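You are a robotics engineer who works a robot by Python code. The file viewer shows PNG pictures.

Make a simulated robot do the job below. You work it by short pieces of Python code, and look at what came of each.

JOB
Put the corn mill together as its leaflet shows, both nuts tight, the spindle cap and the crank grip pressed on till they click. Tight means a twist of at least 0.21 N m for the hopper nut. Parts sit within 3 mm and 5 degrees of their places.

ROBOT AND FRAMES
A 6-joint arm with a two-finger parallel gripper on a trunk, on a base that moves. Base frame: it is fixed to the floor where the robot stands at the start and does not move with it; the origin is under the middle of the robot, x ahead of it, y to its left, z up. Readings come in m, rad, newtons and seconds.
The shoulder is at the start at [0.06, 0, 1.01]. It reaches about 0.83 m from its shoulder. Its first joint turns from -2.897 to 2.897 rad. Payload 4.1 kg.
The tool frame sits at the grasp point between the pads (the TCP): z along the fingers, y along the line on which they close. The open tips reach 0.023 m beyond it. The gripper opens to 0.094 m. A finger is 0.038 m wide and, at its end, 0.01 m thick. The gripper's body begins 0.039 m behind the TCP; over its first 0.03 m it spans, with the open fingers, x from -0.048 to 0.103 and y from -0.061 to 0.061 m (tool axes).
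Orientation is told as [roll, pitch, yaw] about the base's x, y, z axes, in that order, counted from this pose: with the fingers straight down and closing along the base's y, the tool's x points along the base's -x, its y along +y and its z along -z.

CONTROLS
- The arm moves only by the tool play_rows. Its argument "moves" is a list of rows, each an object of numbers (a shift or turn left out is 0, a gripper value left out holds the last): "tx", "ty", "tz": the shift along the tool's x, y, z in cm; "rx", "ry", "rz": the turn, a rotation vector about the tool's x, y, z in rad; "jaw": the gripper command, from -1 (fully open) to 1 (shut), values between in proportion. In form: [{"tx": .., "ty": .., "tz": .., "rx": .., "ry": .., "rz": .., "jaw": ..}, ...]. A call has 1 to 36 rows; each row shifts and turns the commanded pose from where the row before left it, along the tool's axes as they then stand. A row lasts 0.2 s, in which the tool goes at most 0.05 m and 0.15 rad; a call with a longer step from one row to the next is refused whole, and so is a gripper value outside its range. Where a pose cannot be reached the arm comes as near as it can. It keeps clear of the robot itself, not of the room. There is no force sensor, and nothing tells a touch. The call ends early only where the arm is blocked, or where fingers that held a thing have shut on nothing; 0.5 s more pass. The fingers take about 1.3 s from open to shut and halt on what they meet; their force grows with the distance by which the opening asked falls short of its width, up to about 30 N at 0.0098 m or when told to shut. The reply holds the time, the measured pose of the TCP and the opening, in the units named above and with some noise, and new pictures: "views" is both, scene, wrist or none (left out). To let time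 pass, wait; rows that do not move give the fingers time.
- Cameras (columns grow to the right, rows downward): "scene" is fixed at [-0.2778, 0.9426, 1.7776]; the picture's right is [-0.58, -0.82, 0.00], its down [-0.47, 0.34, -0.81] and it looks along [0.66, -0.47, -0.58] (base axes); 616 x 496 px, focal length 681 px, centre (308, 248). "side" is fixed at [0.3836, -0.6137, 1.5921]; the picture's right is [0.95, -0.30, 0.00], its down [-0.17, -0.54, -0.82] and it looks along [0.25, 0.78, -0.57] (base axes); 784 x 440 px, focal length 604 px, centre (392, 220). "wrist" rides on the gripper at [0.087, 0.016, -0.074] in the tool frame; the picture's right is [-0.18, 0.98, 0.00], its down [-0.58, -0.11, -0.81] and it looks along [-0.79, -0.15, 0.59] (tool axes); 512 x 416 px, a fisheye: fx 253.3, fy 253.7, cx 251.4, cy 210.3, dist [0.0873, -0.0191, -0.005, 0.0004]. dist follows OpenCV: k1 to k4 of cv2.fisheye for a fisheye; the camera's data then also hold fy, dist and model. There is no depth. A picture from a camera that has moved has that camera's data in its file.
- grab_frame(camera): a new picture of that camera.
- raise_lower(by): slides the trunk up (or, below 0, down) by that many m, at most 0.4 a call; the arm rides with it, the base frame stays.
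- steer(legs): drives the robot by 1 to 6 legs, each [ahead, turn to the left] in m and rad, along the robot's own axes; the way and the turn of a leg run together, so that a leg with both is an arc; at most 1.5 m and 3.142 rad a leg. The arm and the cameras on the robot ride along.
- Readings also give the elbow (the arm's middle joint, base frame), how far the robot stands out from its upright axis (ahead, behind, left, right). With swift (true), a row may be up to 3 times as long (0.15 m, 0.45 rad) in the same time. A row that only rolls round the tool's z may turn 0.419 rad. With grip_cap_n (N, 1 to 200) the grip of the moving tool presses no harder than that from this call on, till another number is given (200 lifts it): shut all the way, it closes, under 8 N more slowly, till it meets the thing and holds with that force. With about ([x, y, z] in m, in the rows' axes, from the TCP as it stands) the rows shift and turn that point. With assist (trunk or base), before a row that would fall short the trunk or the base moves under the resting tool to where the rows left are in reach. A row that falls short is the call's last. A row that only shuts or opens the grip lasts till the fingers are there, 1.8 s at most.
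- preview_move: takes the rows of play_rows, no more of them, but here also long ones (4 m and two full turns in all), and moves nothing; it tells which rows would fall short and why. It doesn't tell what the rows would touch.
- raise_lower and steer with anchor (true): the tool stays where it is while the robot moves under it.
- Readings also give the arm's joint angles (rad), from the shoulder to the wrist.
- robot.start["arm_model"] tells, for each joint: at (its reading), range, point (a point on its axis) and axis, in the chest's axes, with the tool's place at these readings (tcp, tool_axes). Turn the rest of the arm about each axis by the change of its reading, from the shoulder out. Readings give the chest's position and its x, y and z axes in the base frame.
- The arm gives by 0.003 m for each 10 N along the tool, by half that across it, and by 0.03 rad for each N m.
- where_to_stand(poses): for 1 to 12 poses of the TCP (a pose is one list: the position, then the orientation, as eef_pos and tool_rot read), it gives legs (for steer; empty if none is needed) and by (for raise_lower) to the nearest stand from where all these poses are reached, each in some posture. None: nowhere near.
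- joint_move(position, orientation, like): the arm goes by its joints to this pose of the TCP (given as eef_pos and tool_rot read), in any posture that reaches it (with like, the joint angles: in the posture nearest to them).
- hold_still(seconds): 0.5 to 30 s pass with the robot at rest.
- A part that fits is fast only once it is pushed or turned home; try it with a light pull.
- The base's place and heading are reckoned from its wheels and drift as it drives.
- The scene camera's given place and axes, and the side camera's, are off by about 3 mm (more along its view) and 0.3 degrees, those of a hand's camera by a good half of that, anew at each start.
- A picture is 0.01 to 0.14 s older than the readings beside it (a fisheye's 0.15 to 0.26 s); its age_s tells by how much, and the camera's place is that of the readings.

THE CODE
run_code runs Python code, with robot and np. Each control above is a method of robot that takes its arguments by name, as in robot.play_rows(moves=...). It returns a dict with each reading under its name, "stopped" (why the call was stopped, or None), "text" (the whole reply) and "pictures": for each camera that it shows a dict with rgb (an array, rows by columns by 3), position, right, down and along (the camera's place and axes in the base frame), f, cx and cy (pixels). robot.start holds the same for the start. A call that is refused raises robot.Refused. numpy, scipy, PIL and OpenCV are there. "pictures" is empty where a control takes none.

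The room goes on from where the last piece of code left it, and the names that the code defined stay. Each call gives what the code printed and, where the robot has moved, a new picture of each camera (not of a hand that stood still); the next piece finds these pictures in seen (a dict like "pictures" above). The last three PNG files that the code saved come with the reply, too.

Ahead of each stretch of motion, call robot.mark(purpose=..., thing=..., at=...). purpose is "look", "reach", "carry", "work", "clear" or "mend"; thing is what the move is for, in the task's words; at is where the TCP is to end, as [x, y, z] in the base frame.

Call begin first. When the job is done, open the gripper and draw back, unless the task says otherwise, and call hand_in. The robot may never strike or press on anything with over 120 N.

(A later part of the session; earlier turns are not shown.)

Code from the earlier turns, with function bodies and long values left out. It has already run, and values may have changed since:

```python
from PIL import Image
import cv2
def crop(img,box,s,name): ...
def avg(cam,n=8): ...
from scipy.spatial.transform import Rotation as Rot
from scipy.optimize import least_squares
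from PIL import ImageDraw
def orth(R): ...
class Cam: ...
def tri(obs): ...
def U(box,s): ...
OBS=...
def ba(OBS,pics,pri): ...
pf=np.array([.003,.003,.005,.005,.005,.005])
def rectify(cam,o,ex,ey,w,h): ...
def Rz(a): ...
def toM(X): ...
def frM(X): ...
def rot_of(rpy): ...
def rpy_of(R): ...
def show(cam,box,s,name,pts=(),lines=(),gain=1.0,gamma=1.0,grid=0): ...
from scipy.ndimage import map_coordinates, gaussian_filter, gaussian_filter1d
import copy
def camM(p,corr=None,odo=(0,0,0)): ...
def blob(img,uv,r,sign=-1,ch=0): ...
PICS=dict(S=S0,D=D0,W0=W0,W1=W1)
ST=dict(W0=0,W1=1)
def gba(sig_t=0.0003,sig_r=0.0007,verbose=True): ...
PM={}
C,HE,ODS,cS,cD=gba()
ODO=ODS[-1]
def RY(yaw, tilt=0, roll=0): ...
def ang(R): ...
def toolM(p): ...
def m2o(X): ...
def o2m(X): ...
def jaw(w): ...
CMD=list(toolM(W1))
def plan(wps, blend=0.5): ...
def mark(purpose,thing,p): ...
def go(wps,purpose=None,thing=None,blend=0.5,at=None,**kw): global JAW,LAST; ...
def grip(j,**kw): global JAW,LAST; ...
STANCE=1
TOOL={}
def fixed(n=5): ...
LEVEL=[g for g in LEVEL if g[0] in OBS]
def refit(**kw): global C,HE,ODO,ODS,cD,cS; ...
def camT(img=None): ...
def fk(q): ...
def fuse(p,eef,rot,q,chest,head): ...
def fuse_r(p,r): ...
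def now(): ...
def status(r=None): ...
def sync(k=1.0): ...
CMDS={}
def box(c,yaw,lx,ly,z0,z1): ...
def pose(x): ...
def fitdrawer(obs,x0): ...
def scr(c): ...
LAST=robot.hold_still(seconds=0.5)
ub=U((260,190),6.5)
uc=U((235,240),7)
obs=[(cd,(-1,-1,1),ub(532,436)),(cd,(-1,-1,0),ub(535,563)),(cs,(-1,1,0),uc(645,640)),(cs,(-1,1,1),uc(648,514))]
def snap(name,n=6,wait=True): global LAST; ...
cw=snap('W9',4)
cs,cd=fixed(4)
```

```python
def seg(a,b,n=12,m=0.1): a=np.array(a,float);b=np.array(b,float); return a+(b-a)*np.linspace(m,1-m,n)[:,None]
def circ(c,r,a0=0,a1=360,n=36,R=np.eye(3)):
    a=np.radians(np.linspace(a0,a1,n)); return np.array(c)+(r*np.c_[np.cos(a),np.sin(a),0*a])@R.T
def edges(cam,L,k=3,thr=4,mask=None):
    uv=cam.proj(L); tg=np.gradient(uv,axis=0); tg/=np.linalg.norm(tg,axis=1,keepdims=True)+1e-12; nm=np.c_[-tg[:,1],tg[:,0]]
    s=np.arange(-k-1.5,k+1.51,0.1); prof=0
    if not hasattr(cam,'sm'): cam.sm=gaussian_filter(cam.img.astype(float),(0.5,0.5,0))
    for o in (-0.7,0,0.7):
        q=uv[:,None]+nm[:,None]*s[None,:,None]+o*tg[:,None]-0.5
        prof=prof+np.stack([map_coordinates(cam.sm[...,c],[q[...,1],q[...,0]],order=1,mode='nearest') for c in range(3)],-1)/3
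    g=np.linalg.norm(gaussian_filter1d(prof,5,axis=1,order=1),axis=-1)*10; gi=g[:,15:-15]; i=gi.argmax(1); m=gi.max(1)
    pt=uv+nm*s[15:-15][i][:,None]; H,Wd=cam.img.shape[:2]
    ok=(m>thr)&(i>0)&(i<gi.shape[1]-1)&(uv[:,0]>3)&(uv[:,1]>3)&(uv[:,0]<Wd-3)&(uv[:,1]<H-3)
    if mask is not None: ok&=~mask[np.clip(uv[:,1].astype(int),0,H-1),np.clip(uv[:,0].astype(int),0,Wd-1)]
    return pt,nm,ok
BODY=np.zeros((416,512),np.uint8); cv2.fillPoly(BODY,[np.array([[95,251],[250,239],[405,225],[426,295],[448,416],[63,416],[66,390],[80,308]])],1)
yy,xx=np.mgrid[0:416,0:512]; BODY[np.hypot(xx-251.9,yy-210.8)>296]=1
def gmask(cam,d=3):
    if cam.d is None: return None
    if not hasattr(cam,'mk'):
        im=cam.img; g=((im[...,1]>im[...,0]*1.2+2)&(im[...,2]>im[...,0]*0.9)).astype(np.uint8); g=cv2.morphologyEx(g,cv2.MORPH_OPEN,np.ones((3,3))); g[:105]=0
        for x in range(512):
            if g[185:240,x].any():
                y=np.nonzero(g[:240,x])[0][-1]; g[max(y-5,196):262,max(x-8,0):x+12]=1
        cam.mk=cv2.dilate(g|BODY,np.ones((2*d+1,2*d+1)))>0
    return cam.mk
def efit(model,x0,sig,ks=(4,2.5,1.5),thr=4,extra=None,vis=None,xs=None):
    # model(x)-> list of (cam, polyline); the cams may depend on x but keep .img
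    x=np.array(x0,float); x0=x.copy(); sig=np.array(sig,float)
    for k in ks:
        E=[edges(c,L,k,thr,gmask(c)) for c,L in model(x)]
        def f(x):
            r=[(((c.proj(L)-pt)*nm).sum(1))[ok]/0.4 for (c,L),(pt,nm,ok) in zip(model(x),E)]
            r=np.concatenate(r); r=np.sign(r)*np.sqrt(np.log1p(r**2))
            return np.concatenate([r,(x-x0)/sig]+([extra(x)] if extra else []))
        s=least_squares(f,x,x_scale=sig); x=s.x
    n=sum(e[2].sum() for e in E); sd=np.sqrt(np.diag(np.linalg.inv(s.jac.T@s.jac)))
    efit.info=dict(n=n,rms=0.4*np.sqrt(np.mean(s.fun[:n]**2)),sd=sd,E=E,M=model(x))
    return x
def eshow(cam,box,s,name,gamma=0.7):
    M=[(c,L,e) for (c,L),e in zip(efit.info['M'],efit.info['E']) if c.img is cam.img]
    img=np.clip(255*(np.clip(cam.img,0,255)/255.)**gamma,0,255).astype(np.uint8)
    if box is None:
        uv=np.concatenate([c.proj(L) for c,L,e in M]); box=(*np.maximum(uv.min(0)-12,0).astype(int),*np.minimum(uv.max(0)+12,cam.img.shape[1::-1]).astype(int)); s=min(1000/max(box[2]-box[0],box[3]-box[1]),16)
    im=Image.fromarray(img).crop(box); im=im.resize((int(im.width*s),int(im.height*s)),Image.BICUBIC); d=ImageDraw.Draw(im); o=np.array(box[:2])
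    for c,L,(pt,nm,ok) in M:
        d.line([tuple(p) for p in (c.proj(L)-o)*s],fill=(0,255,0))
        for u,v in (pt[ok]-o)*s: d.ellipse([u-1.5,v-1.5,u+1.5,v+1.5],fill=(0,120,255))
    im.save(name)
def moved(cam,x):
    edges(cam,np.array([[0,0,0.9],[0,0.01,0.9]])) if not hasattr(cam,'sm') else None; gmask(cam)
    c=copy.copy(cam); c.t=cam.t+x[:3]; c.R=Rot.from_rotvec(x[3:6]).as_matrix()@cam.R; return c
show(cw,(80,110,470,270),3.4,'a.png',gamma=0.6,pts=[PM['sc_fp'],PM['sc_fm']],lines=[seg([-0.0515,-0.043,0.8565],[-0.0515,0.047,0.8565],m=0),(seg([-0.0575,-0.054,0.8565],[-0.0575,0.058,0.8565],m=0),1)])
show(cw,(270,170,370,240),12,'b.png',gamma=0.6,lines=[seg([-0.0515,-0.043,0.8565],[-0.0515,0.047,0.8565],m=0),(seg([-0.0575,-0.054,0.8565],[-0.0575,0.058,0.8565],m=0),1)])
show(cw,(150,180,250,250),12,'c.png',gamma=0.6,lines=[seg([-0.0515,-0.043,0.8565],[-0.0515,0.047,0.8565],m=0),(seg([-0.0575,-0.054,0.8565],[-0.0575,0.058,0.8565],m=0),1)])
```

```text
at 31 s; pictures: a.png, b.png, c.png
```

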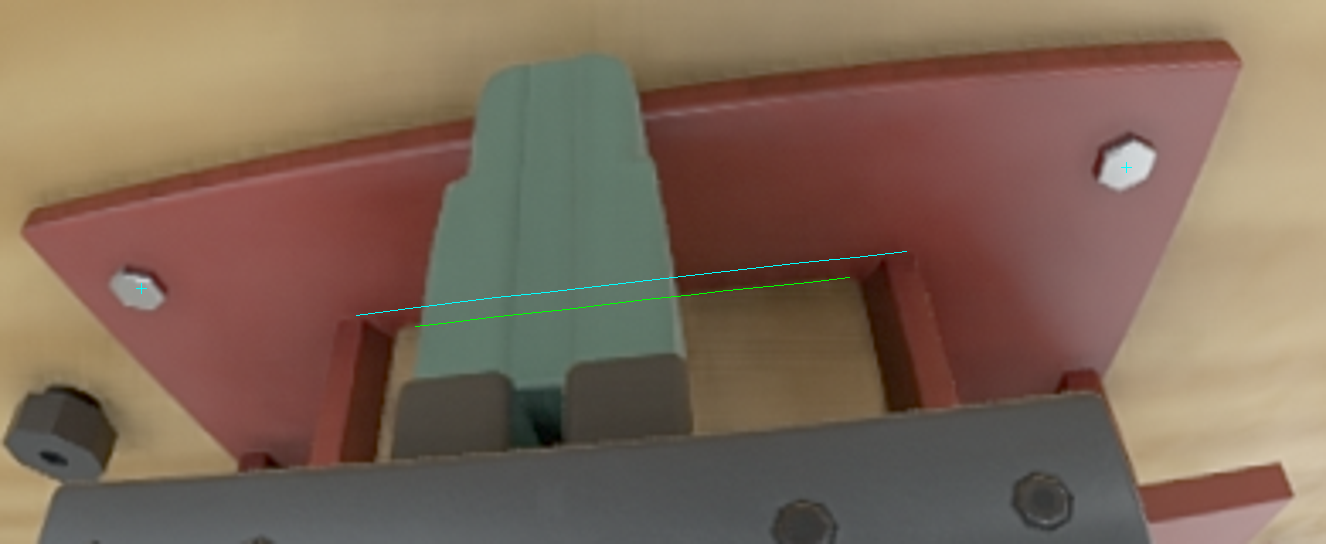

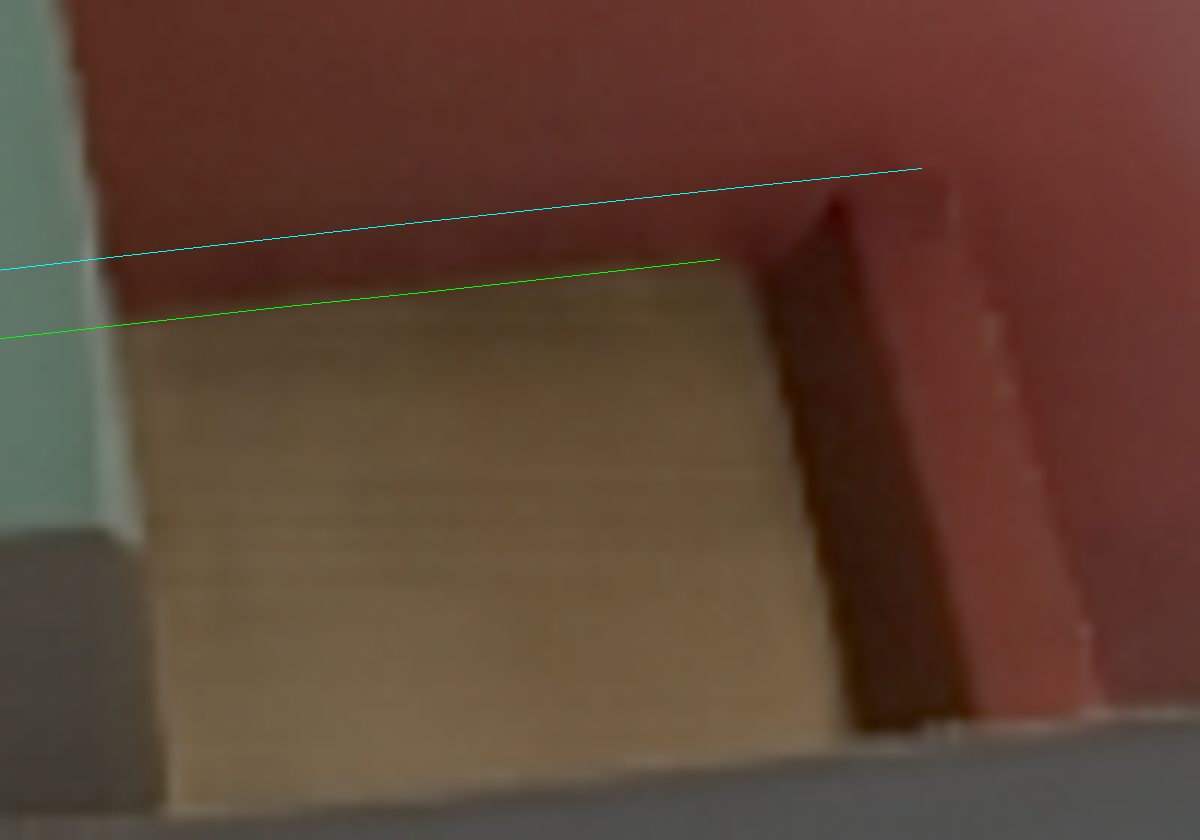

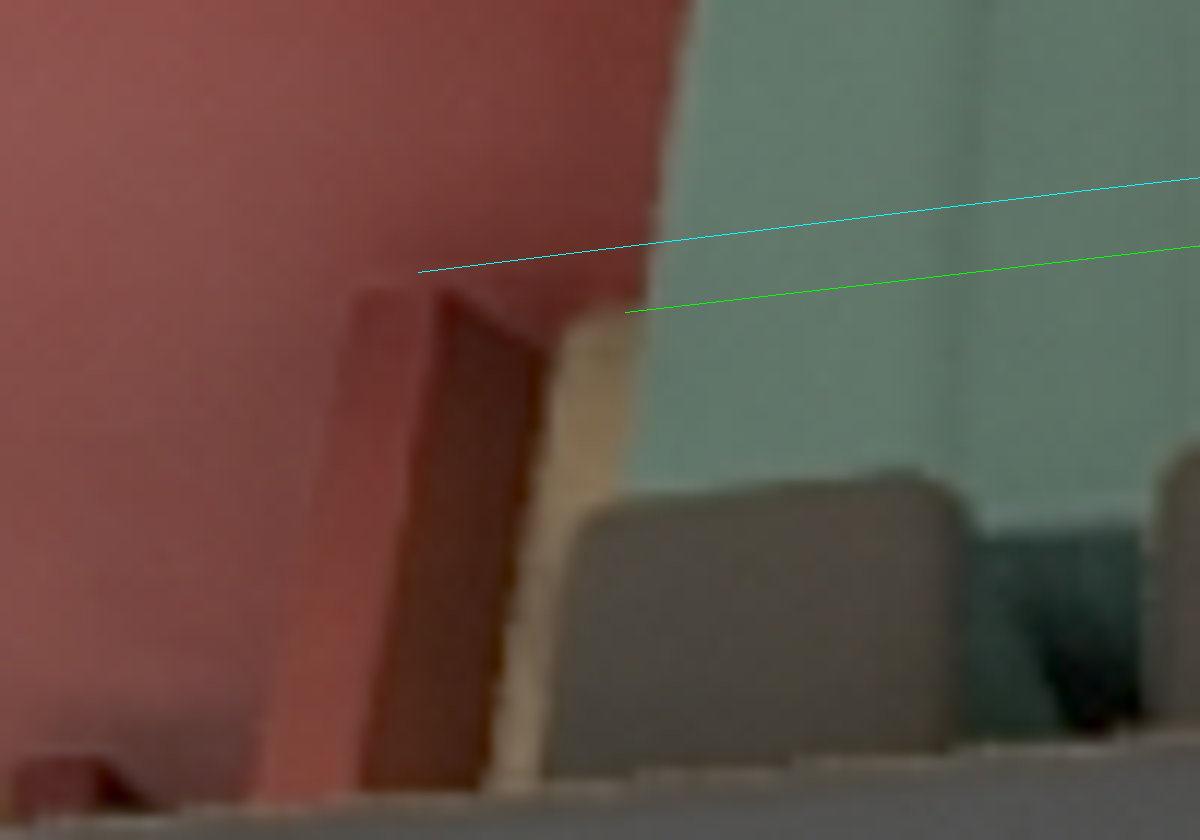

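```python
STALE={'W2','W3','W6','W7','W8'}
def gba(sig_t=0.0005,sig_r=0.0012,verbose=True):
    names=list(OBS); wn=[k for k in PICS if k[0]=='W' and any(k in o for o in OBS.values())]; ns=max(ST[k] for k in wn)
    def cams(x):
        od=[np.zeros(3)]+[x[18+3*i:21+3*i] for i in range(ns)]; o=18+3*ns
        C={'S':camM(PICS['S'],x[0:6]),'D':camM(PICS['D'],x[6:12])}
        for i,k in enumerate(wn): C[k]=camM(PICS[k],x[12:18]+x[o+6*i:o+6*i+6],od[ST[k]])
        return C,od
    nc=18+3*ns+6*len(wn); xi=np.zeros(nc); xi[:18]=np.r_[cS,cD,HE]; oo=np.ravel(ODS[1:ns+1]); xi[18:18+len(oo)]=oo; C,_=cams(xi)
    X0=[PM[n] if n in PM else tri([(C[k],uv) for k,uv in OBS[n].items()])[0] for n in names]
    idx={k:[i for i,n in enumerate(names) if k in OBS[n]] for k in C}; uvs={k:np.array([OBS[names[i]][k] for i in idx[k]]) for k in C}
    sg=np.array([np.array([sig_t]*3+[sig_r]*3)*(8 if k in STALE else 1) for k in wn])
    def f(x):
        C,od=cams(x); X=x[nc:].reshape(-1,3)
        r=[((C[k].proj(X[idx[k]])-uvs[k])/0.3).ravel() for k in C]
        r+=[x[0:6]/pf,x[6:12]/pf,x[12:18]/pf/0.6,x[18:18+3*ns]/0.05,(x[18+3*ns:nc].reshape(-1,6)/sg).ravel()]
        for grp in LEVEL:
            z=np.array([X[names.index(n),2] for n in grp]); r.append((z-z.mean())/0.0001)
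        return np.concatenate(r)
    s=least_squares(f,np.r_[xi,np.ravel(X0)],x_scale=0.001,loss='soft_l1',f_scale=2)
    C,od=cams(s.x); PM.update(zip(names,s.x[nc:].reshape(-1,3)))
    sd=np.sqrt(np.diag(np.linalg.inv(s.jac.T@s.jac)))
    if verbose:
        print('HE',s.x[12:18],'+-',sd[12:18],'odo',od[1:])
        for i,k in enumerate(wn): print(k,(s.x[18+3*ns+6*i:24+3*ns+6*i]*1000).round(2),'rms',np.sqrt(np.mean((C[k].proj(s.x[nc:].reshape(-1,3)[idx[k]])-uvs[k])**2)).round(2))
    return C,s.x[12:18],od,s.x[0:6],s.x[6:12]
def patches(cam,names,name,h=12,s=10,gamma=0.7,P=None):
    P=P or PM; img=np.clip(255*(np.clip(cam.img,0,255)/255.)**gamma,0,255).astype(np.uint8); im=Image.fromarray(img); out={}
    n=len(names); cols=min(n,5); sheet=Image.new('RGB',(cols*2*h*s,((n-1)//cols+1)*2*h*s)); d=ImageDraw.Draw(sheet)
    for i,k in enumerate(names):
        uv=cam.proj(P[k]); o=np.round(uv).astype(int)-h; q=np.array([i%cols,i//cols])*2*h*s
        sheet.paste(im.crop((*o,*(o+2*h))).resize((2*h*s,)*2,Image.BICUBIC),tuple(q)); u,v=(uv-o)*s+q
        d.line([u-4,v,u+4,v],fill=(0,255,255)); d.line([u,v-4,u,v+4],fill=(0,255,255)); d.text(tuple(q+3),k,fill=(255,255,0)); out[k]=(lambda o,q:lambda u,v:o+(np.array([u,v])-q)/s)(o,q)
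    sheet.save(name); return out
def top(cam,c,half,n=500,gamma=0.7,yaw=0):
    A=Rz(np.radians(yaw)); c=np.array(c,float); im=rectify(cam,c+A@[half-half/n,half-half/n,0],A@[0,-2*half/n,0],A@[-2*half/n,0,0],n,n); return (255*(im/255.)**gamma).astype(np.uint8)
def tops(cams,c,half,name,n=400,**kw):
    ims=[top(k,c,half,n,**kw) for k in cams]
    for im in ims: im[n//2,::6]=(0,255,0); im[::6,n//2]=(0,255,0)
    Image.fromarray(np.hstack(ims)).save(name)
ua=U((80,110),3.4)
OBS['sc_fp']['W9']=ua(1127,165); OBS['sc_fm']['W9']=ua(136,290); OBS['nutB']['W9']=ua(54,458)
OBS['sc_fp']['W8c']=np.array([388.4,222.9]); OBS['sc_fm']['W8c']=blob(C['W8c'].img,[166,244],7,1,2)
p1=patches(C['W8c'],['sc_fp','sc_fm','nutA','burr'],'a.png',h=16,s=9)
p2=patches(C['W5'],['sc_fp','st_p'],'b.png',h=16,s=9)
refit()
tops([C['W8c'],C['W0'],C['D']],PM['burr'],0.035,'c.png',n=440)
```

```text
HE [ 0.0005  0.0005  0.0013 -0.0001  0.0044 -0.0025] +- [0.0012 0.0016 0.0018 0.0017 0.0023 0.0017] odo [array([-0.006 ,  0.013 ,  0.0185])]
W0 [-0.02 -0.13  0.06  0.12  0.54 -0.74] rms 0.18
W1 [ 0.09  0.14 -0.24 -0.09  0.24  0.16] rms 0.2
W2 [-0.45  1.21  1.52 -0.66  3.95 -6.15] rms 0.15
W3 [-0.5   1.21  0.38 -1.08 -0.4  -2.62] rms 0.11
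W8c [-0.42  0.09  0.26 -0.08 -0.58  0.1 ] rms 0.07
W9 [ 0.39 -0.1  -0.08  0.05  0.31  0.21] rms 0.07
at 31 s; pictures: a.png, b.png, c.png
```

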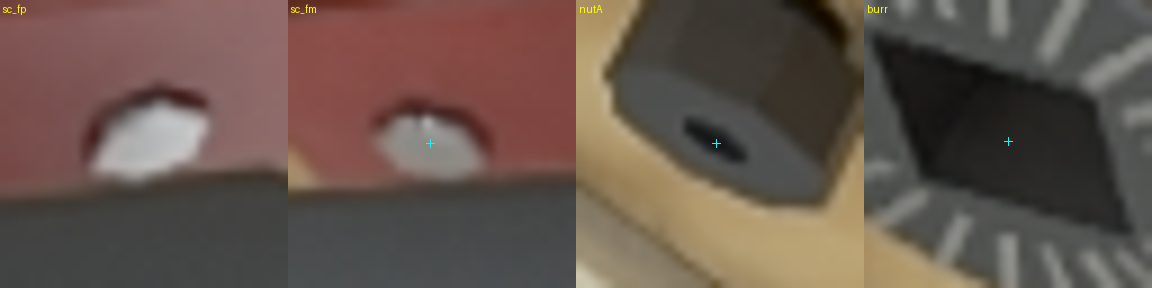

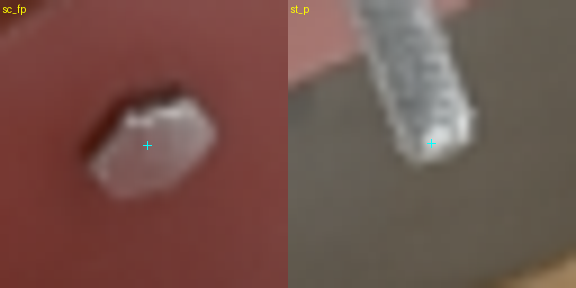

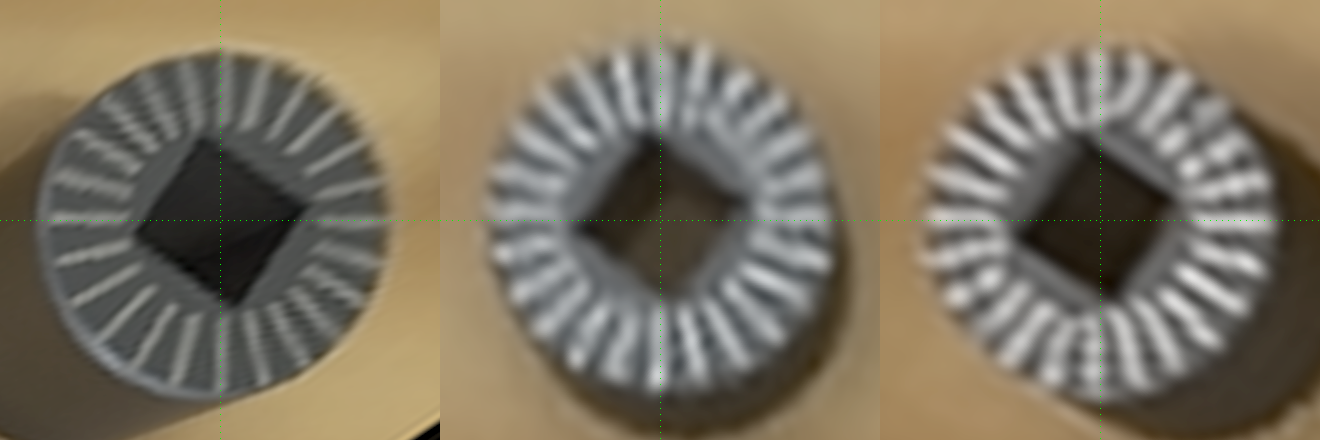

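```python
OBS['sc_fp']['W8c']=p1['sc_fp'](150,142); OBS['sc_fm']['W8c']=p1['sc_fm'](432,148); OBS['nutA']['W8c']=p1['nutA'](715,141); OBS['burr']['W8c']=p1['burr'](1006,139)
OBS['sc_fp']['W5']=p2['sc_fp'](152,149)
refit(verbose=False)
bx,by,bz=PM['burr']; print(PM['burr'])
go([([-0.118,0.0,0.90],None,0.08),([-0.135,-0.03,0.92],RY(-8),0.15,jaw(0.076)),([bx,by,0.918],RY(-35),0.18)],'reach','dark lower burr',at=[bx,by,0.876])
cw=snap('W10'); cs,cd=fixed(3)
tops([cw],PM['burr'],0.035,'a.png',n=700)
show(cd,(290,190,440,300),7,'b.png',gamma=0.7)
```

```text
[-0.1671 -0.1459  0.8678]
tool [-0.1679 -0.1465  0.9167] [-35.21   0.02  -0.08] err mm [-0.78 -0.62 -1.31] deg [-0.07  0.03 -0.21] spread [-0.4 -0.7 -0.1 -0.1 -1.7  0.8]
  stopped None grip 0.0755 q [0.682, 0.15, 0.0, 2.231, -0.002, 0.761, 0.157] trunk [-0.44, 0.15] t 33.7
tool [-0.1678 -0.1464  0.9167] [-35.16   0.03  -0.08] err mm [-0.73 -0.49 -1.29] deg [-0.08  0.02 -0.16] spread [-0.4 -0.8  0.1 -0.  -1.4  0.8]
at 34 s; pictures: scene, wrist, side, a.png, b.png
```

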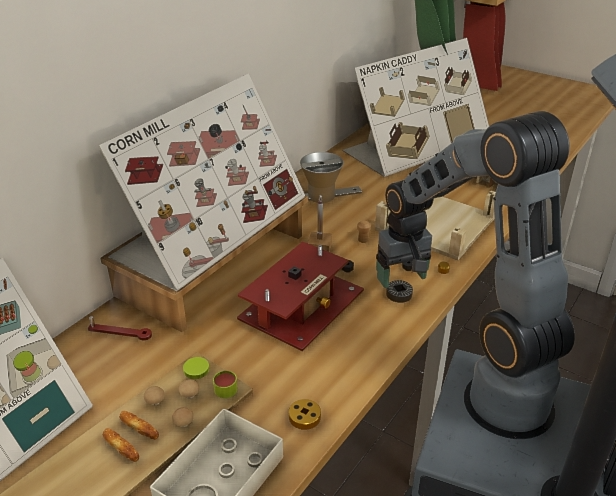

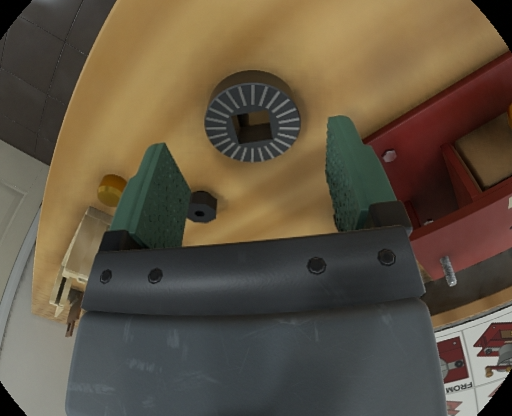

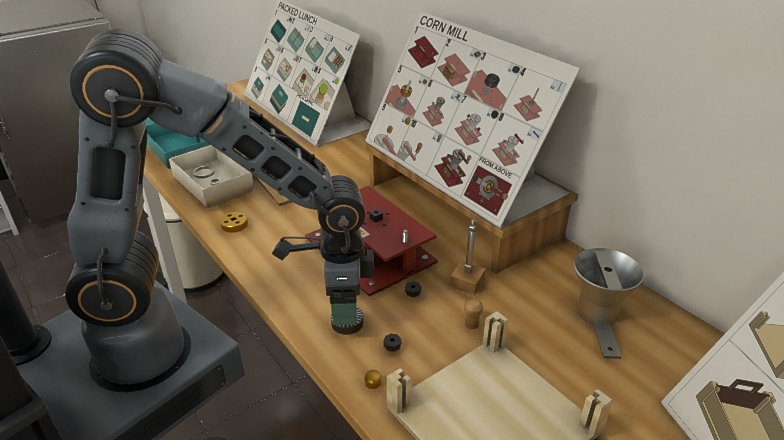

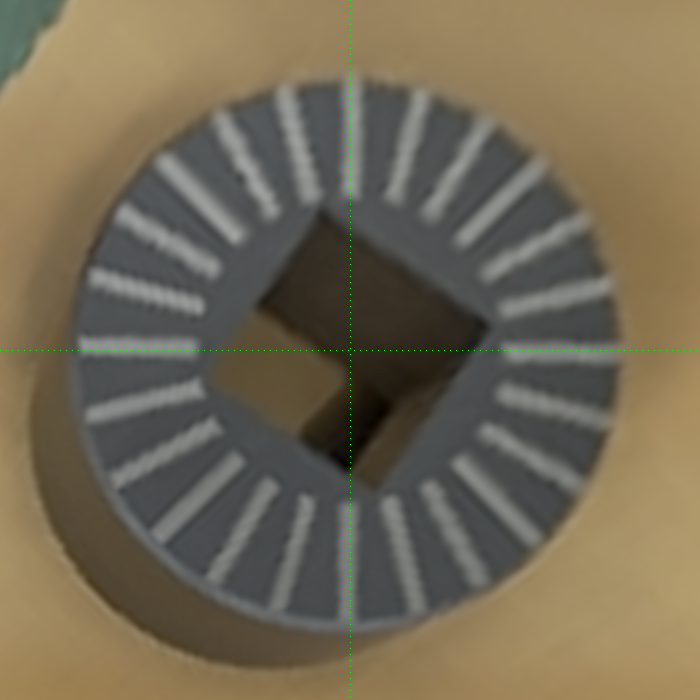

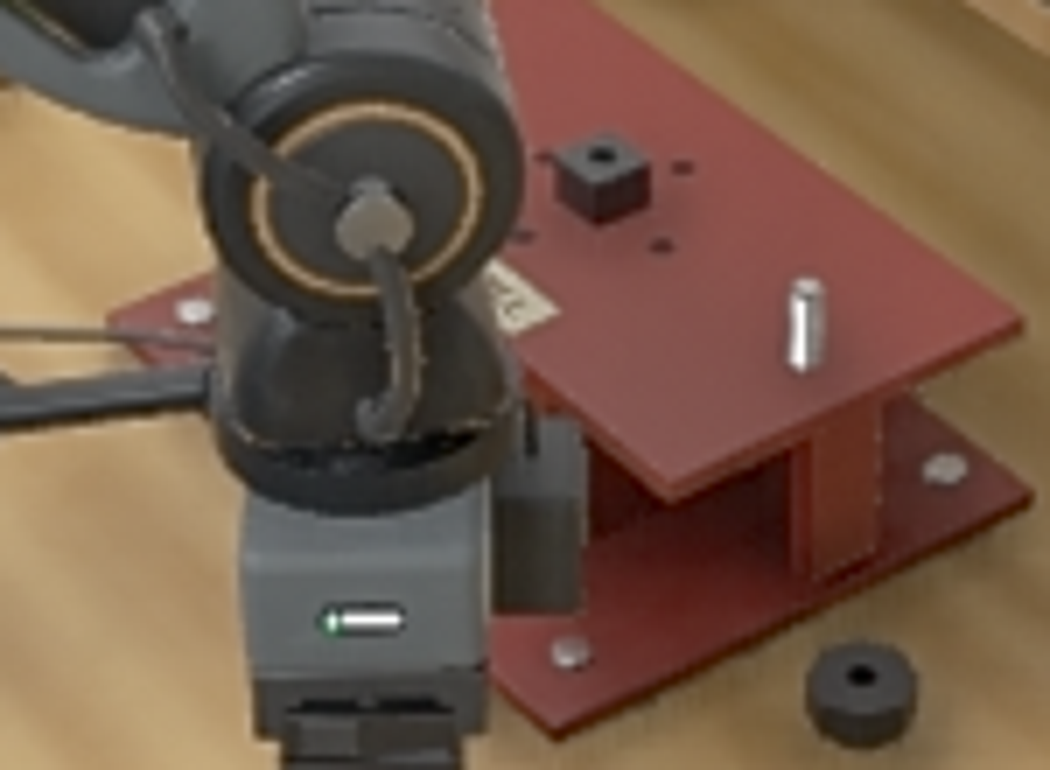

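```python
def sq(c,side,yaw,R=None,n=10,m=0.15):
    A=Rz(yaw) if R is None else R@Rz(yaw); q=[np.array(c)+A@[a*side/2,b*side/2,0] for a,b in [(1,-1),(1,1),(-1,1),(-1,-1),(1,-1)]]
    return [seg(q[i],q[i+1],n,m) for i in range(4)]  # +x,+y,-x,-y sides
def az(cam,c): d=cam.t-np.array(c); return np.degrees(np.arctan2(d[1],d[0]))
def burrmodel(x,cams):
    o=[]
    for c in cams:
        a=az(c,x[:3]); o+=[(c,circ(x[:3],x[4],a+95,a+265,40)),(c,circ(x[:3],x[4],a-70,a+70,30)),(c,circ(x[:3]-[0,0,x[6]],x[4],a-65,a+65,30))]+[(c,L) for L in sq(x[:3],x[5],x[3])]
    return o
xb=efit(lambda x:burrmodel(x,[C['W10'],moved(C['W8c'],x[7:])]),[bx,by,bz,np.radians(-35),0.0275,0.02,0.017,0,0,0,0,0,0],[.002,.002,.002,.05,.001,.001,.002]+[.0005]*3+[.001]*3)
print(xb,np.degrees(xb[3]),efit.info['rms'],efit.info['sd']*1000); eshow(C['W10'],None,0,'a.png')
def bossmodel(x,cams):
    o=[]
    for c in cams:
        o+=[(c,L) for L in sq(x[:3],x[4],x[3])]+[(c,circ(x[:3],x[6],n=20))]
        lo=sq(x[:3]-[0,0,x[5]],x[4],x[3]); d=c.t-x[:3]
        for i,v in enumerate([d[0],d[1],-d[0],-d[1]]):
            if v>0.05: o.append((c,lo[i]))
    return o
xs=efit(lambda x:bossmodel(x,[C['W2'],C['W1']]),[*PM['boss'],0,0.019,0.016,0.004],[.002,.002,.002,.05,.001,.002,.001],ks=(2,1.5,1.2))
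print(xs,np.degrees(xs[3]),efit.info['rms'],efit.info['sd']*1000); eshow(C['W2'],None,0,'b.png')
p1=patches(C['W10'],['sc_fm','nutA','st_m','cap'],'c.png',h=16,s=9)
for k in ['h_f','h_b','h_m','h_p','st_p','st_m','sc_fm','sc_fp']: print(k,PM[k])
```

```text
[-0.1669 -0.1461  0.8665 -0.6037  0.028   0.0208  0.0166  0.0005 -0.0002 -0.0006  0.0012  0.0006  0.0003] -34.58990416713627 0.28813578619929314 [ 0.3029  0.3084  0.6195 10.5847  0.1405  0.1431  0.123   0.2438  0.4486  0.3185  0.9087  0.9319  0.9433]
[0.0008 0.001  0.9337 0.0054 0.02   0.0154 0.0038] 0.310055084814008 0.15401681777894102 [ 0.128   0.1115  0.0816 13.5227  0.1522  0.1134  0.1053]
h_f [-0.0265  0.0007  0.9182]
h_b [0.0287 0.0009 0.9182]
h_m [ 0.0011 -0.0267  0.9182]
h_p [0.0011 0.0283 0.9182]
st_p [0.001  0.0923 0.9408]
st_m [ 0.0014 -0.0911  0.9408]
sc_fm [-0.0793 -0.0944  0.8602]
sc_fp [-0.0793  0.0955  0.8602]
at 34 s; pictures: a.png, b.png, c.png
```

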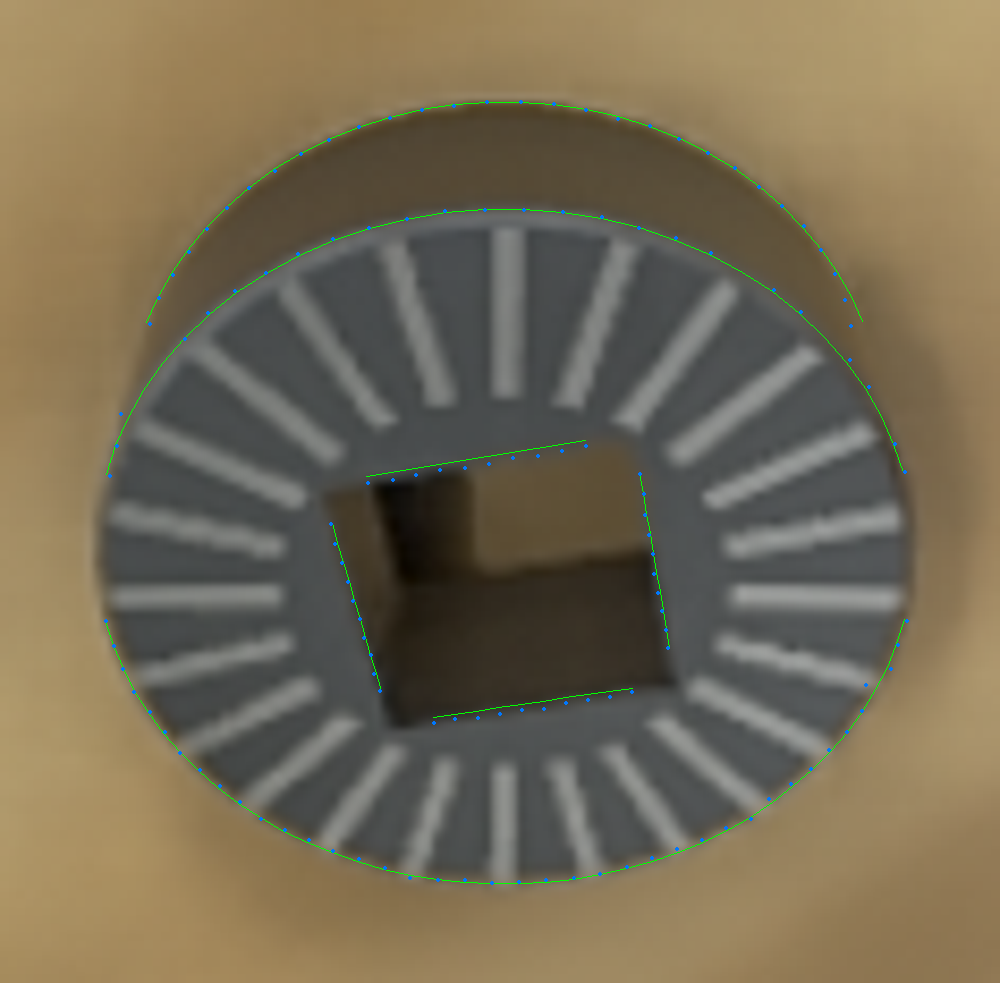

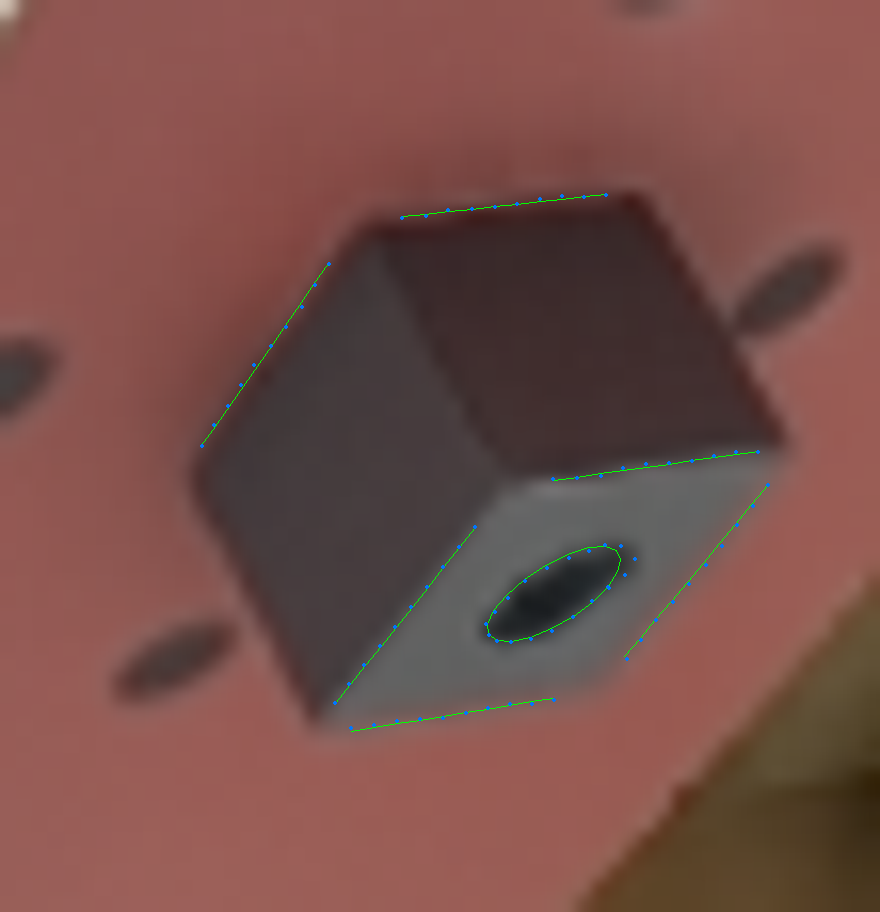

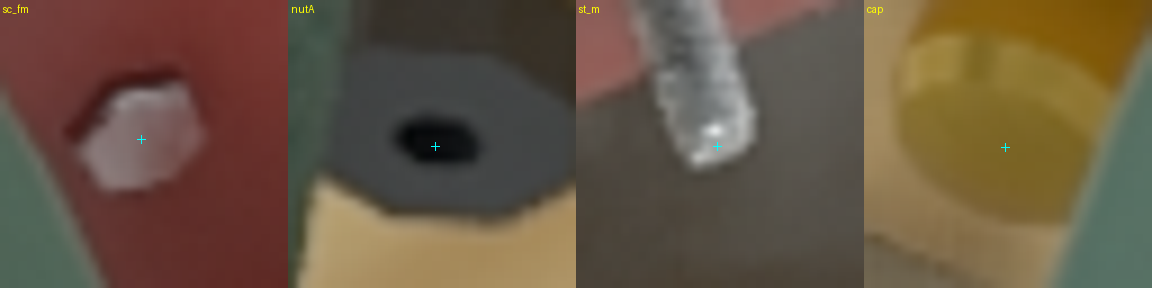

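```python
OBS['sc_fm']['W10']=p1['sc_fm'](143,138); OBS['nutA']['W10']=p1['nutA'](437,140); OBS['burr']['W10']=C['W10'].proj(xb[:3]+[0,0,0.001])
sync(0.7)
go([([xb[0],xb[1],0.8757],RY(-34.6),0.08)],'reach','dark lower burr')
snap('W11')
grip(1)
snap('W12')
BO=np.array([0.001,0.0009,0.9337])
go([([xb[0],xb[1],0.915],None,0.12),([-0.125,-0.11,0.972],RY(-25),0.18),([BO[0],BO[1],0.985],RY(0),0.18)],'carry','dark lower burr',at=[0,0,0.944])
cw=snap('W13'); show(cw,(130,40,390,250),4.5,'a.png',pts=list(PM.values()),gamma=0.7)
```

```text
tool [-0.1667 -0.146   0.8746] [-34.7   -0.02  -0.01] err mm [ 0.19  0.09 -1.15] deg [ 0.    0.02 -0.1 ] spread [-1.5 -0.2  1.3 -0.4 -0.5  1. ]
  stopped None grip 0.0755 q [0.677, 0.255, 0.0, 2.257, -0.002, 0.63, 0.152] trunk [-0.44, 0.15] t 35.7
tool [-0.1668 -0.146   0.8749] [-34.7   -0.01  -0.01] err mm [ 0.08  0.13 -0.82] deg [ 0.    0.01 -0.1 ] spread [-1.4 -0.2  1.3 -0.5 -0.5  1.5]
tool [-0.1669 -0.1462  0.8748] [-34.72  -0.02   0.07] err mm [ 0.01 -0.05 -0.89] deg [ 0.07 -0.03 -0.12] spread [-1.4 -0.3  1.4 -0.6 -0.9  1.6]
  stopped None grip 0.0548 q [0.679, 0.253, 0.0, 2.257, 0.0, 0.632, 0.15] trunk [-0.44, 0.15] t 37.6
tool [-0.1668 -0.1462  0.8749] [-34.69   0.03   0.05] err mm [ 0.05 -0.13 -0.82] deg [ 0.03 -0.05 -0.09] spread [-1.5 -0.3  1.3 -0.2 -1.1  1.5]
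tool [0.0014 0.0005 0.984 ] [-0.04 -0.17  0.04] err mm [ 0.38 -0.37 -0.97] deg [ 0.04  0.17 -0.04] spread [-2.2 -0.8  1.2 -0.3 -1.8  1.4]
  stopped None grip 0.0548 q [0.232, 0.412, 0.0, 1.627, 0.0, 1.105, -0.009] trunk [-0.44, 0.15] t 41.0
tool [0.0016 0.0006 0.9841] [-0.05 -0.16  0.04] err mm [ 0.56 -0.32 -0.89] deg [ 0.04  0.16 -0.05] spread [-2.3 -0.7  1.2 -0.4 -1.8  1.3]
at 41 s; pictures: scene, wrist, side, a.png
```

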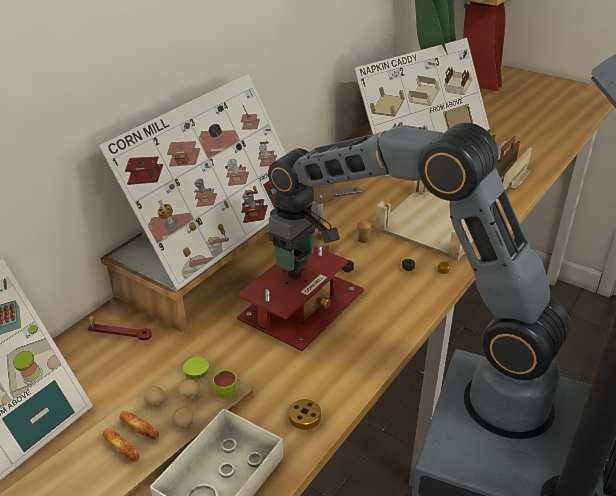

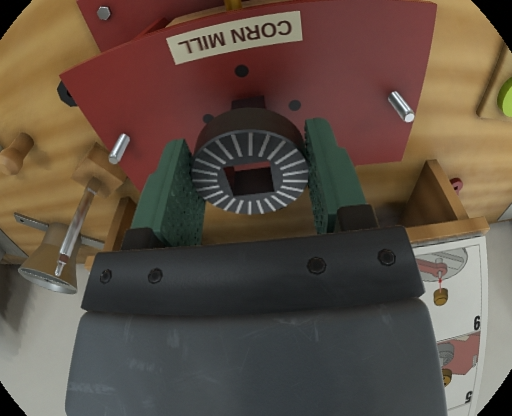

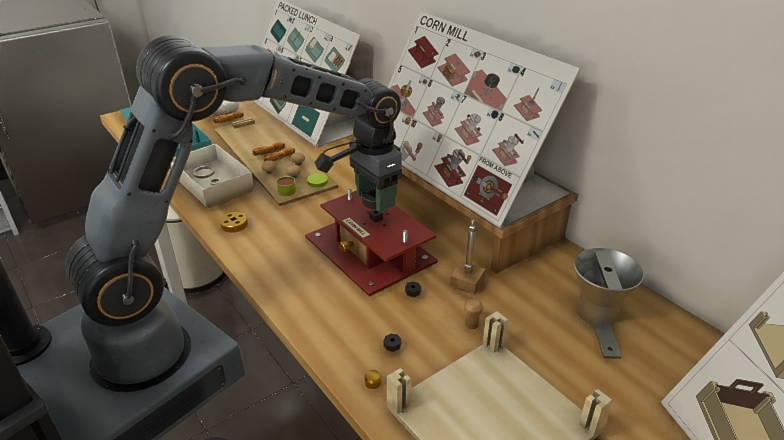

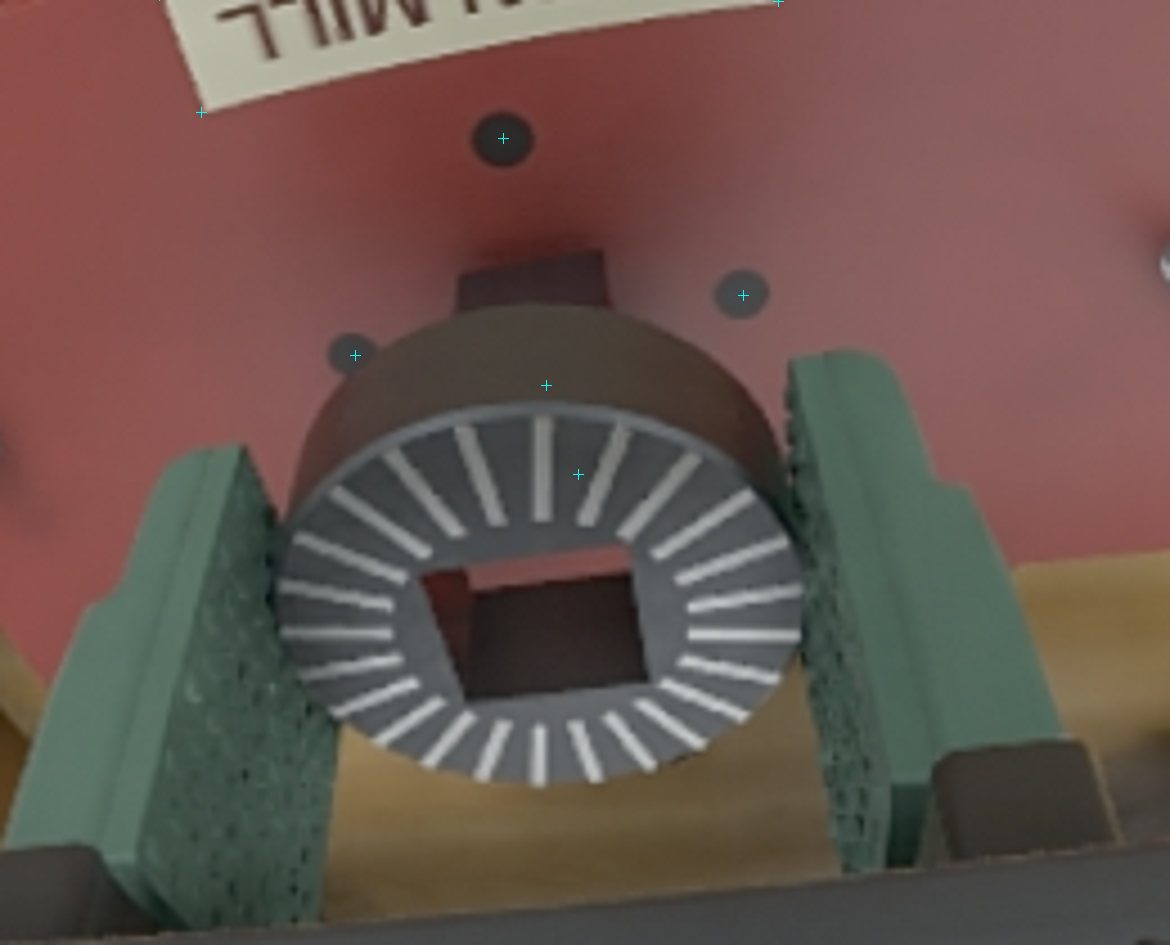

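```python
SP=np.array([0.9178,0.0592,0.1117,-0.0555,-0.0395,0.0353,0.0002,0.0275,0.0035,0.0004,0.002,0.9337]) # zt,hx,hy,lx0,lx1,ly,lz,hd,hr,hz,yaw,boss top
def standmodel(c,P=None,feat='lpfmq'):
    P=SP if P is None else P; A=Rz(P[10]); o=np.array([BO[0],BO[1],P[0]]); T=lambda x,y,z=0:o+A@[x,y,z]; L=[]
    if 'l' in feat:
        q=[T(P[3],-P[5],P[6]),T(P[3],P[5],P[6]),T(P[4],P[5],P[6]),T(P[4],-P[5],P[6])]; L+=[seg(q[i],q[(i+1)%4],[24,8][i%2]) for i in range(4)]
    if 'p' in feat:
        q=[T(-P[1],-P[2]),T(-P[1],P[2]),T(P[1],P[2]),T(P[1],-P[2])]; d=c.t-o
        for i,v in enumerate([-d[0]-P[1],d[1]-P[2],d[0]-P[1],-d[1]-P[2]]):
            if v<0: L.append(seg(q[i],q[(i+1)%4],[40,24][i%2],0.03))
    for k,(a_,b_) in dict(f=(-1,0),m=(0,-1),q=(0,1),b=(1,0)).items():
        if k in feat: L.append(circ(T(a_*P[7],b_*P[7],P[9]),P[8],n=14))
    if 'B' in feat: L+=sq([BO[0],BO[1],P[11]],0.02,P[10])+[circ([BO[0],BO[1],P[11]],0.0039,n=14)]
    return [(c,l) for l in L]
views=[('W13','lpfq',1),('W1','lpfmqbB',1),('W2','lfmqbB',6),('W0','lpfmqB',2)]
def mm(x):
    o=[]
    for i,(k,ft,w) in enumerate(views): o+=standmodel(moved(C[k],x[12+6*i:18+6*i]),x[:12],ft)
    return o
sg=np.r_[[.001]*6,.0002,.001,.001,.0003,.005,.001,np.concatenate([np.array([.0006]*3+[.0015]*3)*w for _,_,w in views])]
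x=efit(mm,np.r_[SP,np.zeros(24)],sg,ks=(2.5,1.5,1.5)); SP=x[:12]; print(SP*1000,efit.info['rms']); print(x[12:].reshape(-1,6)*1000)
eshow(cw,(40,0,460,220),3,'a.png')
def localize(cam,feat='lpf',st=0.001,sr=0.0012,more=None,ks=(3,2,1.5)):
    def m(x):
        c=moved(cam,x); return standmodel(c,None,feat)+(more(c) if more else [])
    x=efit(m,np.zeros(6),[st]*3+[sr]*3,ks=ks); print('loc',(x*1000).round(2),'n',efit.info['n'],'rms',round(efit.info['rms'],2)); return moved(cam,x)
# burr: top face centre x[:3], yaw, tilt x[4:6]
BP=np.array([0.028,0.0207,0.0175,0.0008])
def burr6(c,x,B=None):
    B=BP if B is None else B; R=Rot.from_rotvec([x[4],x[5],0]).as_matrix(); a=az(c,x[:3])
    return [(c,circ(x[:3]-R[:,2]*B[3],B[0],a-70,a+70,30,R)),(c,circ(x[:3]-R[:,2]*(B[2]-B[3]),B[0],a-60,a+60,30,R)),(c,circ(x[:3]-R[:,2]*B[3]*0.7,B[0],a+115,a+245,30,R))]+[(c,L) for L in sq(x[:3],B[1],x[3],R,n=16)]
x=efit(lambda x:burr6(moved(C['W10'],x[8:14]),np.r_[x[:4],0,0],x[4:8])+burr6(C['W11'],np.r_[x[:4],0,0],x[4:8])+burr6(moved(C['W8c'],x[14:20]),np.r_[x[:4],0,0],x[4:8]),np.r_[xb[:3]+[0,0,.001],xb[3],BP,np.zeros(12)],[.002,.002,.002,.05,.001,.001,.001,.0005]+([.0005]*3+[.001]*3)*2,ks=(3,2,1.5))
print(x*1000,efit.info['rms'],efit.info['sd'][:8]*1000); BP=x[4:8]; xb2=x[:4]
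def intool(X,k): t,R=TOOL[k]; return R.T@(np.array(X)-t)
def fromtool(X,k): t,R=TOOL[k]; return t+R@np.array(X)
bt=intool(xb2[:3],'W11'); print('in tool',bt)
for k in ['W11','W12','W13']:
    x=efit(lambda x:burr6(C[k],x),np.r_[fromtool(bt,k),np.radians(ang(TOOL[k][1])[0]),0,0],[.002,.002,.002,.05,.03,.03],ks=(3,2,1.5))
    print(k,intool(x[:3],k)*1000,np.degrees(x[3:]),efit.info['rms'],efit.info['sd']*1000)
eshow(cw,None,0,'b.png')
```

```text
[917.7156  59.4164 111.5373 -55.8637 -39.709   35.029    0.2976  27.4922   3.6596   0.3812   1.9493 933.2562] 0.16645198097036973
[[-0.4112  0.3289  0.242   0.3909 -1.3604 -0.4168]
 [ 0.1138 -0.0731  0.0203  0.4252  0.2547  0.4721]
 [ 1.4309 -0.0281 -1.2459 -2.3202 -0.1611 -3.7357]
 [ 0.3426  0.0854 -0.1487  0.3716  1.0801  0.2588]]
[-166.7028 -146.7427  866.8853 -605.4607   28.0269   20.7153   18.3328    0.9477   -0.083    -0.3516    0.1636   -0.2866   -0.2629   -0.1431    0.1675
   -0.0431   -0.4869    0.7043    0.403     0.0902] 0.16354407678619182 [0.304  0.3131 0.416  4.6433 0.1397 0.1083 0.1386 0.0555]
in tool [-0.0005 -0.0006  0.008 ]
W11 [-0.5235 -0.5682  7.9999] [-34.7802   0.0366  -0.0078] 0.17360289643761348 [0.0621 0.066  0.1019 6.5386 2.8759 2.6836]
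W12 [-0.537  -0.4231  8.0309] [-34.9302  -0.0504  -0.0611] 0.1394380410627772 [0.0636 0.0673 0.1032 6.6118 2.8435 2.6855]
W13 [-0.5192 -0.4236  8.0325] [-0.2509  0.1581  0.0534] 0.18269793291426828 [0.0871 0.0351 0.1046 6.7192 3.3176 2.2079]
at 41 s; pictures: a.png, b.png
```

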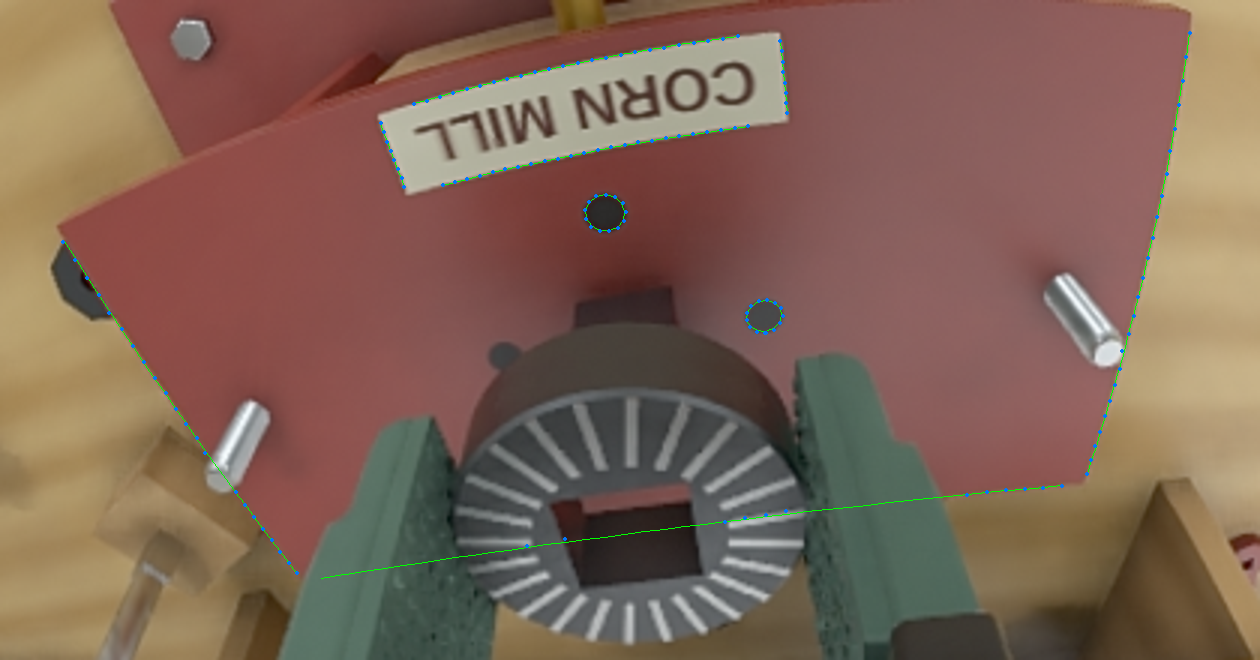

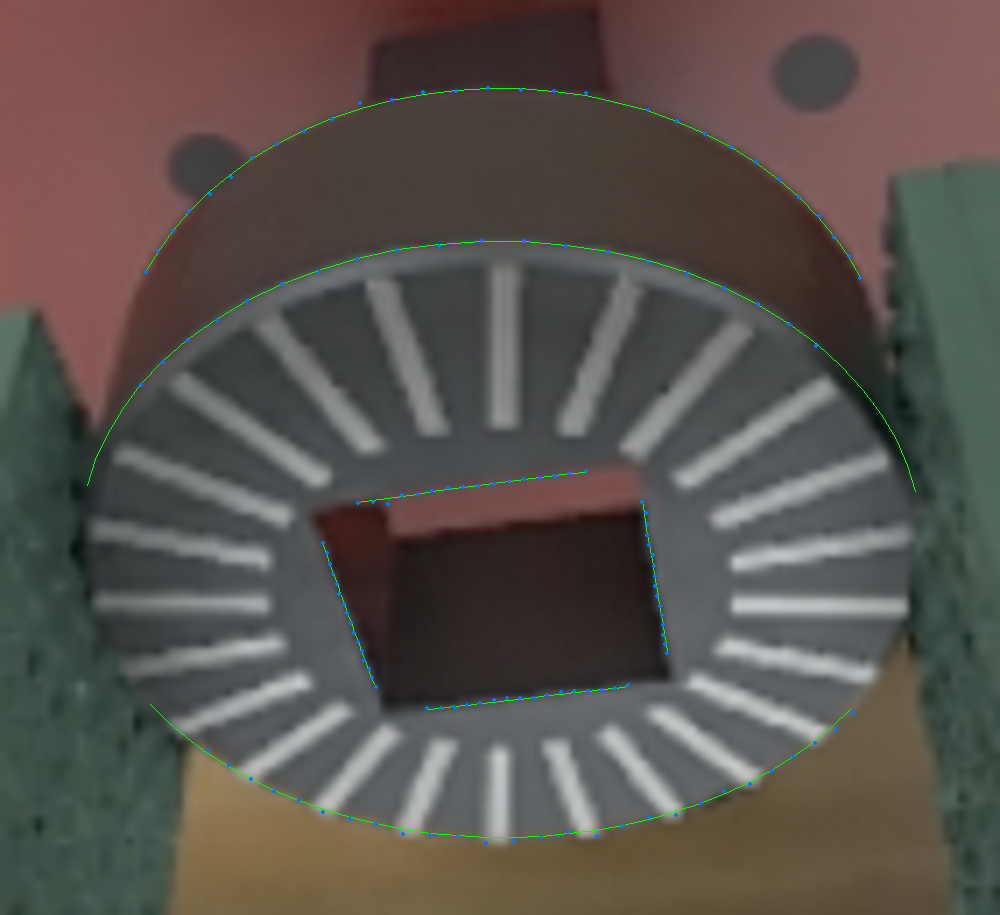

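```python
def tool_of(cam):
    ct=camT(); R=cam.R@ct.R.T; return cam.t-R@ct.t,R
def step(d,rot=(0,0,0),v=0.03,purpose=None,thing=None,blend=0.3,about=None,**kw):
    A=Rot.from_rotvec(np.radians(rot)).as_matrix(); p=CMD[0]+np.array(d,float)
    if about is not None: p=p+np.array(about)-A@np.array(about)
    return go([(p,A@CMD[1],v)],purpose,thing,blend,**kw)
bb=np.array([-0.00052,-0.00042,0.026])
cl=localize(cw,'lpfq'); t,R=tool_of(cl); e=t+R@bb-[BO[0],BO[1],SP[11]]; print(e*1000,ang(R))
step([-e[0],-e[1],-e[2]+0.002],(0,-0.1,0.35),0.04,'carry','dark lower burr')
cw=snap('W14'); cl=localize(cw,'lpf'); t,R=tool_of(cl); e=t+R@bb-[BO[0],BO[1],SP[11]]; print(e*1000,ang(R))
eshow(cw,(20,0,480,260),2.8,'a.png')
```

```text
loc [-0.38  0.33  0.27  0.36 -1.07 -0.3 ] n 149 rms 0.18
[ 0.7318 -0.3779 25.2066] [-0.07 -0.1   0.06]
tool [0.0013 0.002  0.962 ] [ 0.48 -0.23  0.07] err mm [1.05 0.69 0.25] deg [0.06 0.33 0.13] spread [-0.7  0.1  1.2 -0.  -0.2  0.2]
  stopped None grip 0.0548 q [0.229, 0.44, 0.0, 1.656, 0.0, 1.051, -0.014] trunk [-0.44, 0.15] t 42.6
tool [0.0013 0.002  0.962 ] [ 0.48 -0.18  0.07] err mm [1.05 0.72 0.24] deg [0.07 0.28 0.13] spread [-0.6  0.1  1.2  0.3 -0.   0.2]
loc [-0.25  0.09  0.31 -0.27 -0.93 -0.68] n 133 rms 0.19
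[0.5992 0.713  3.1711] [ 0.44 -0.12  0.05]
at 43 s; pictures: scene, wrist, side, a.png
```

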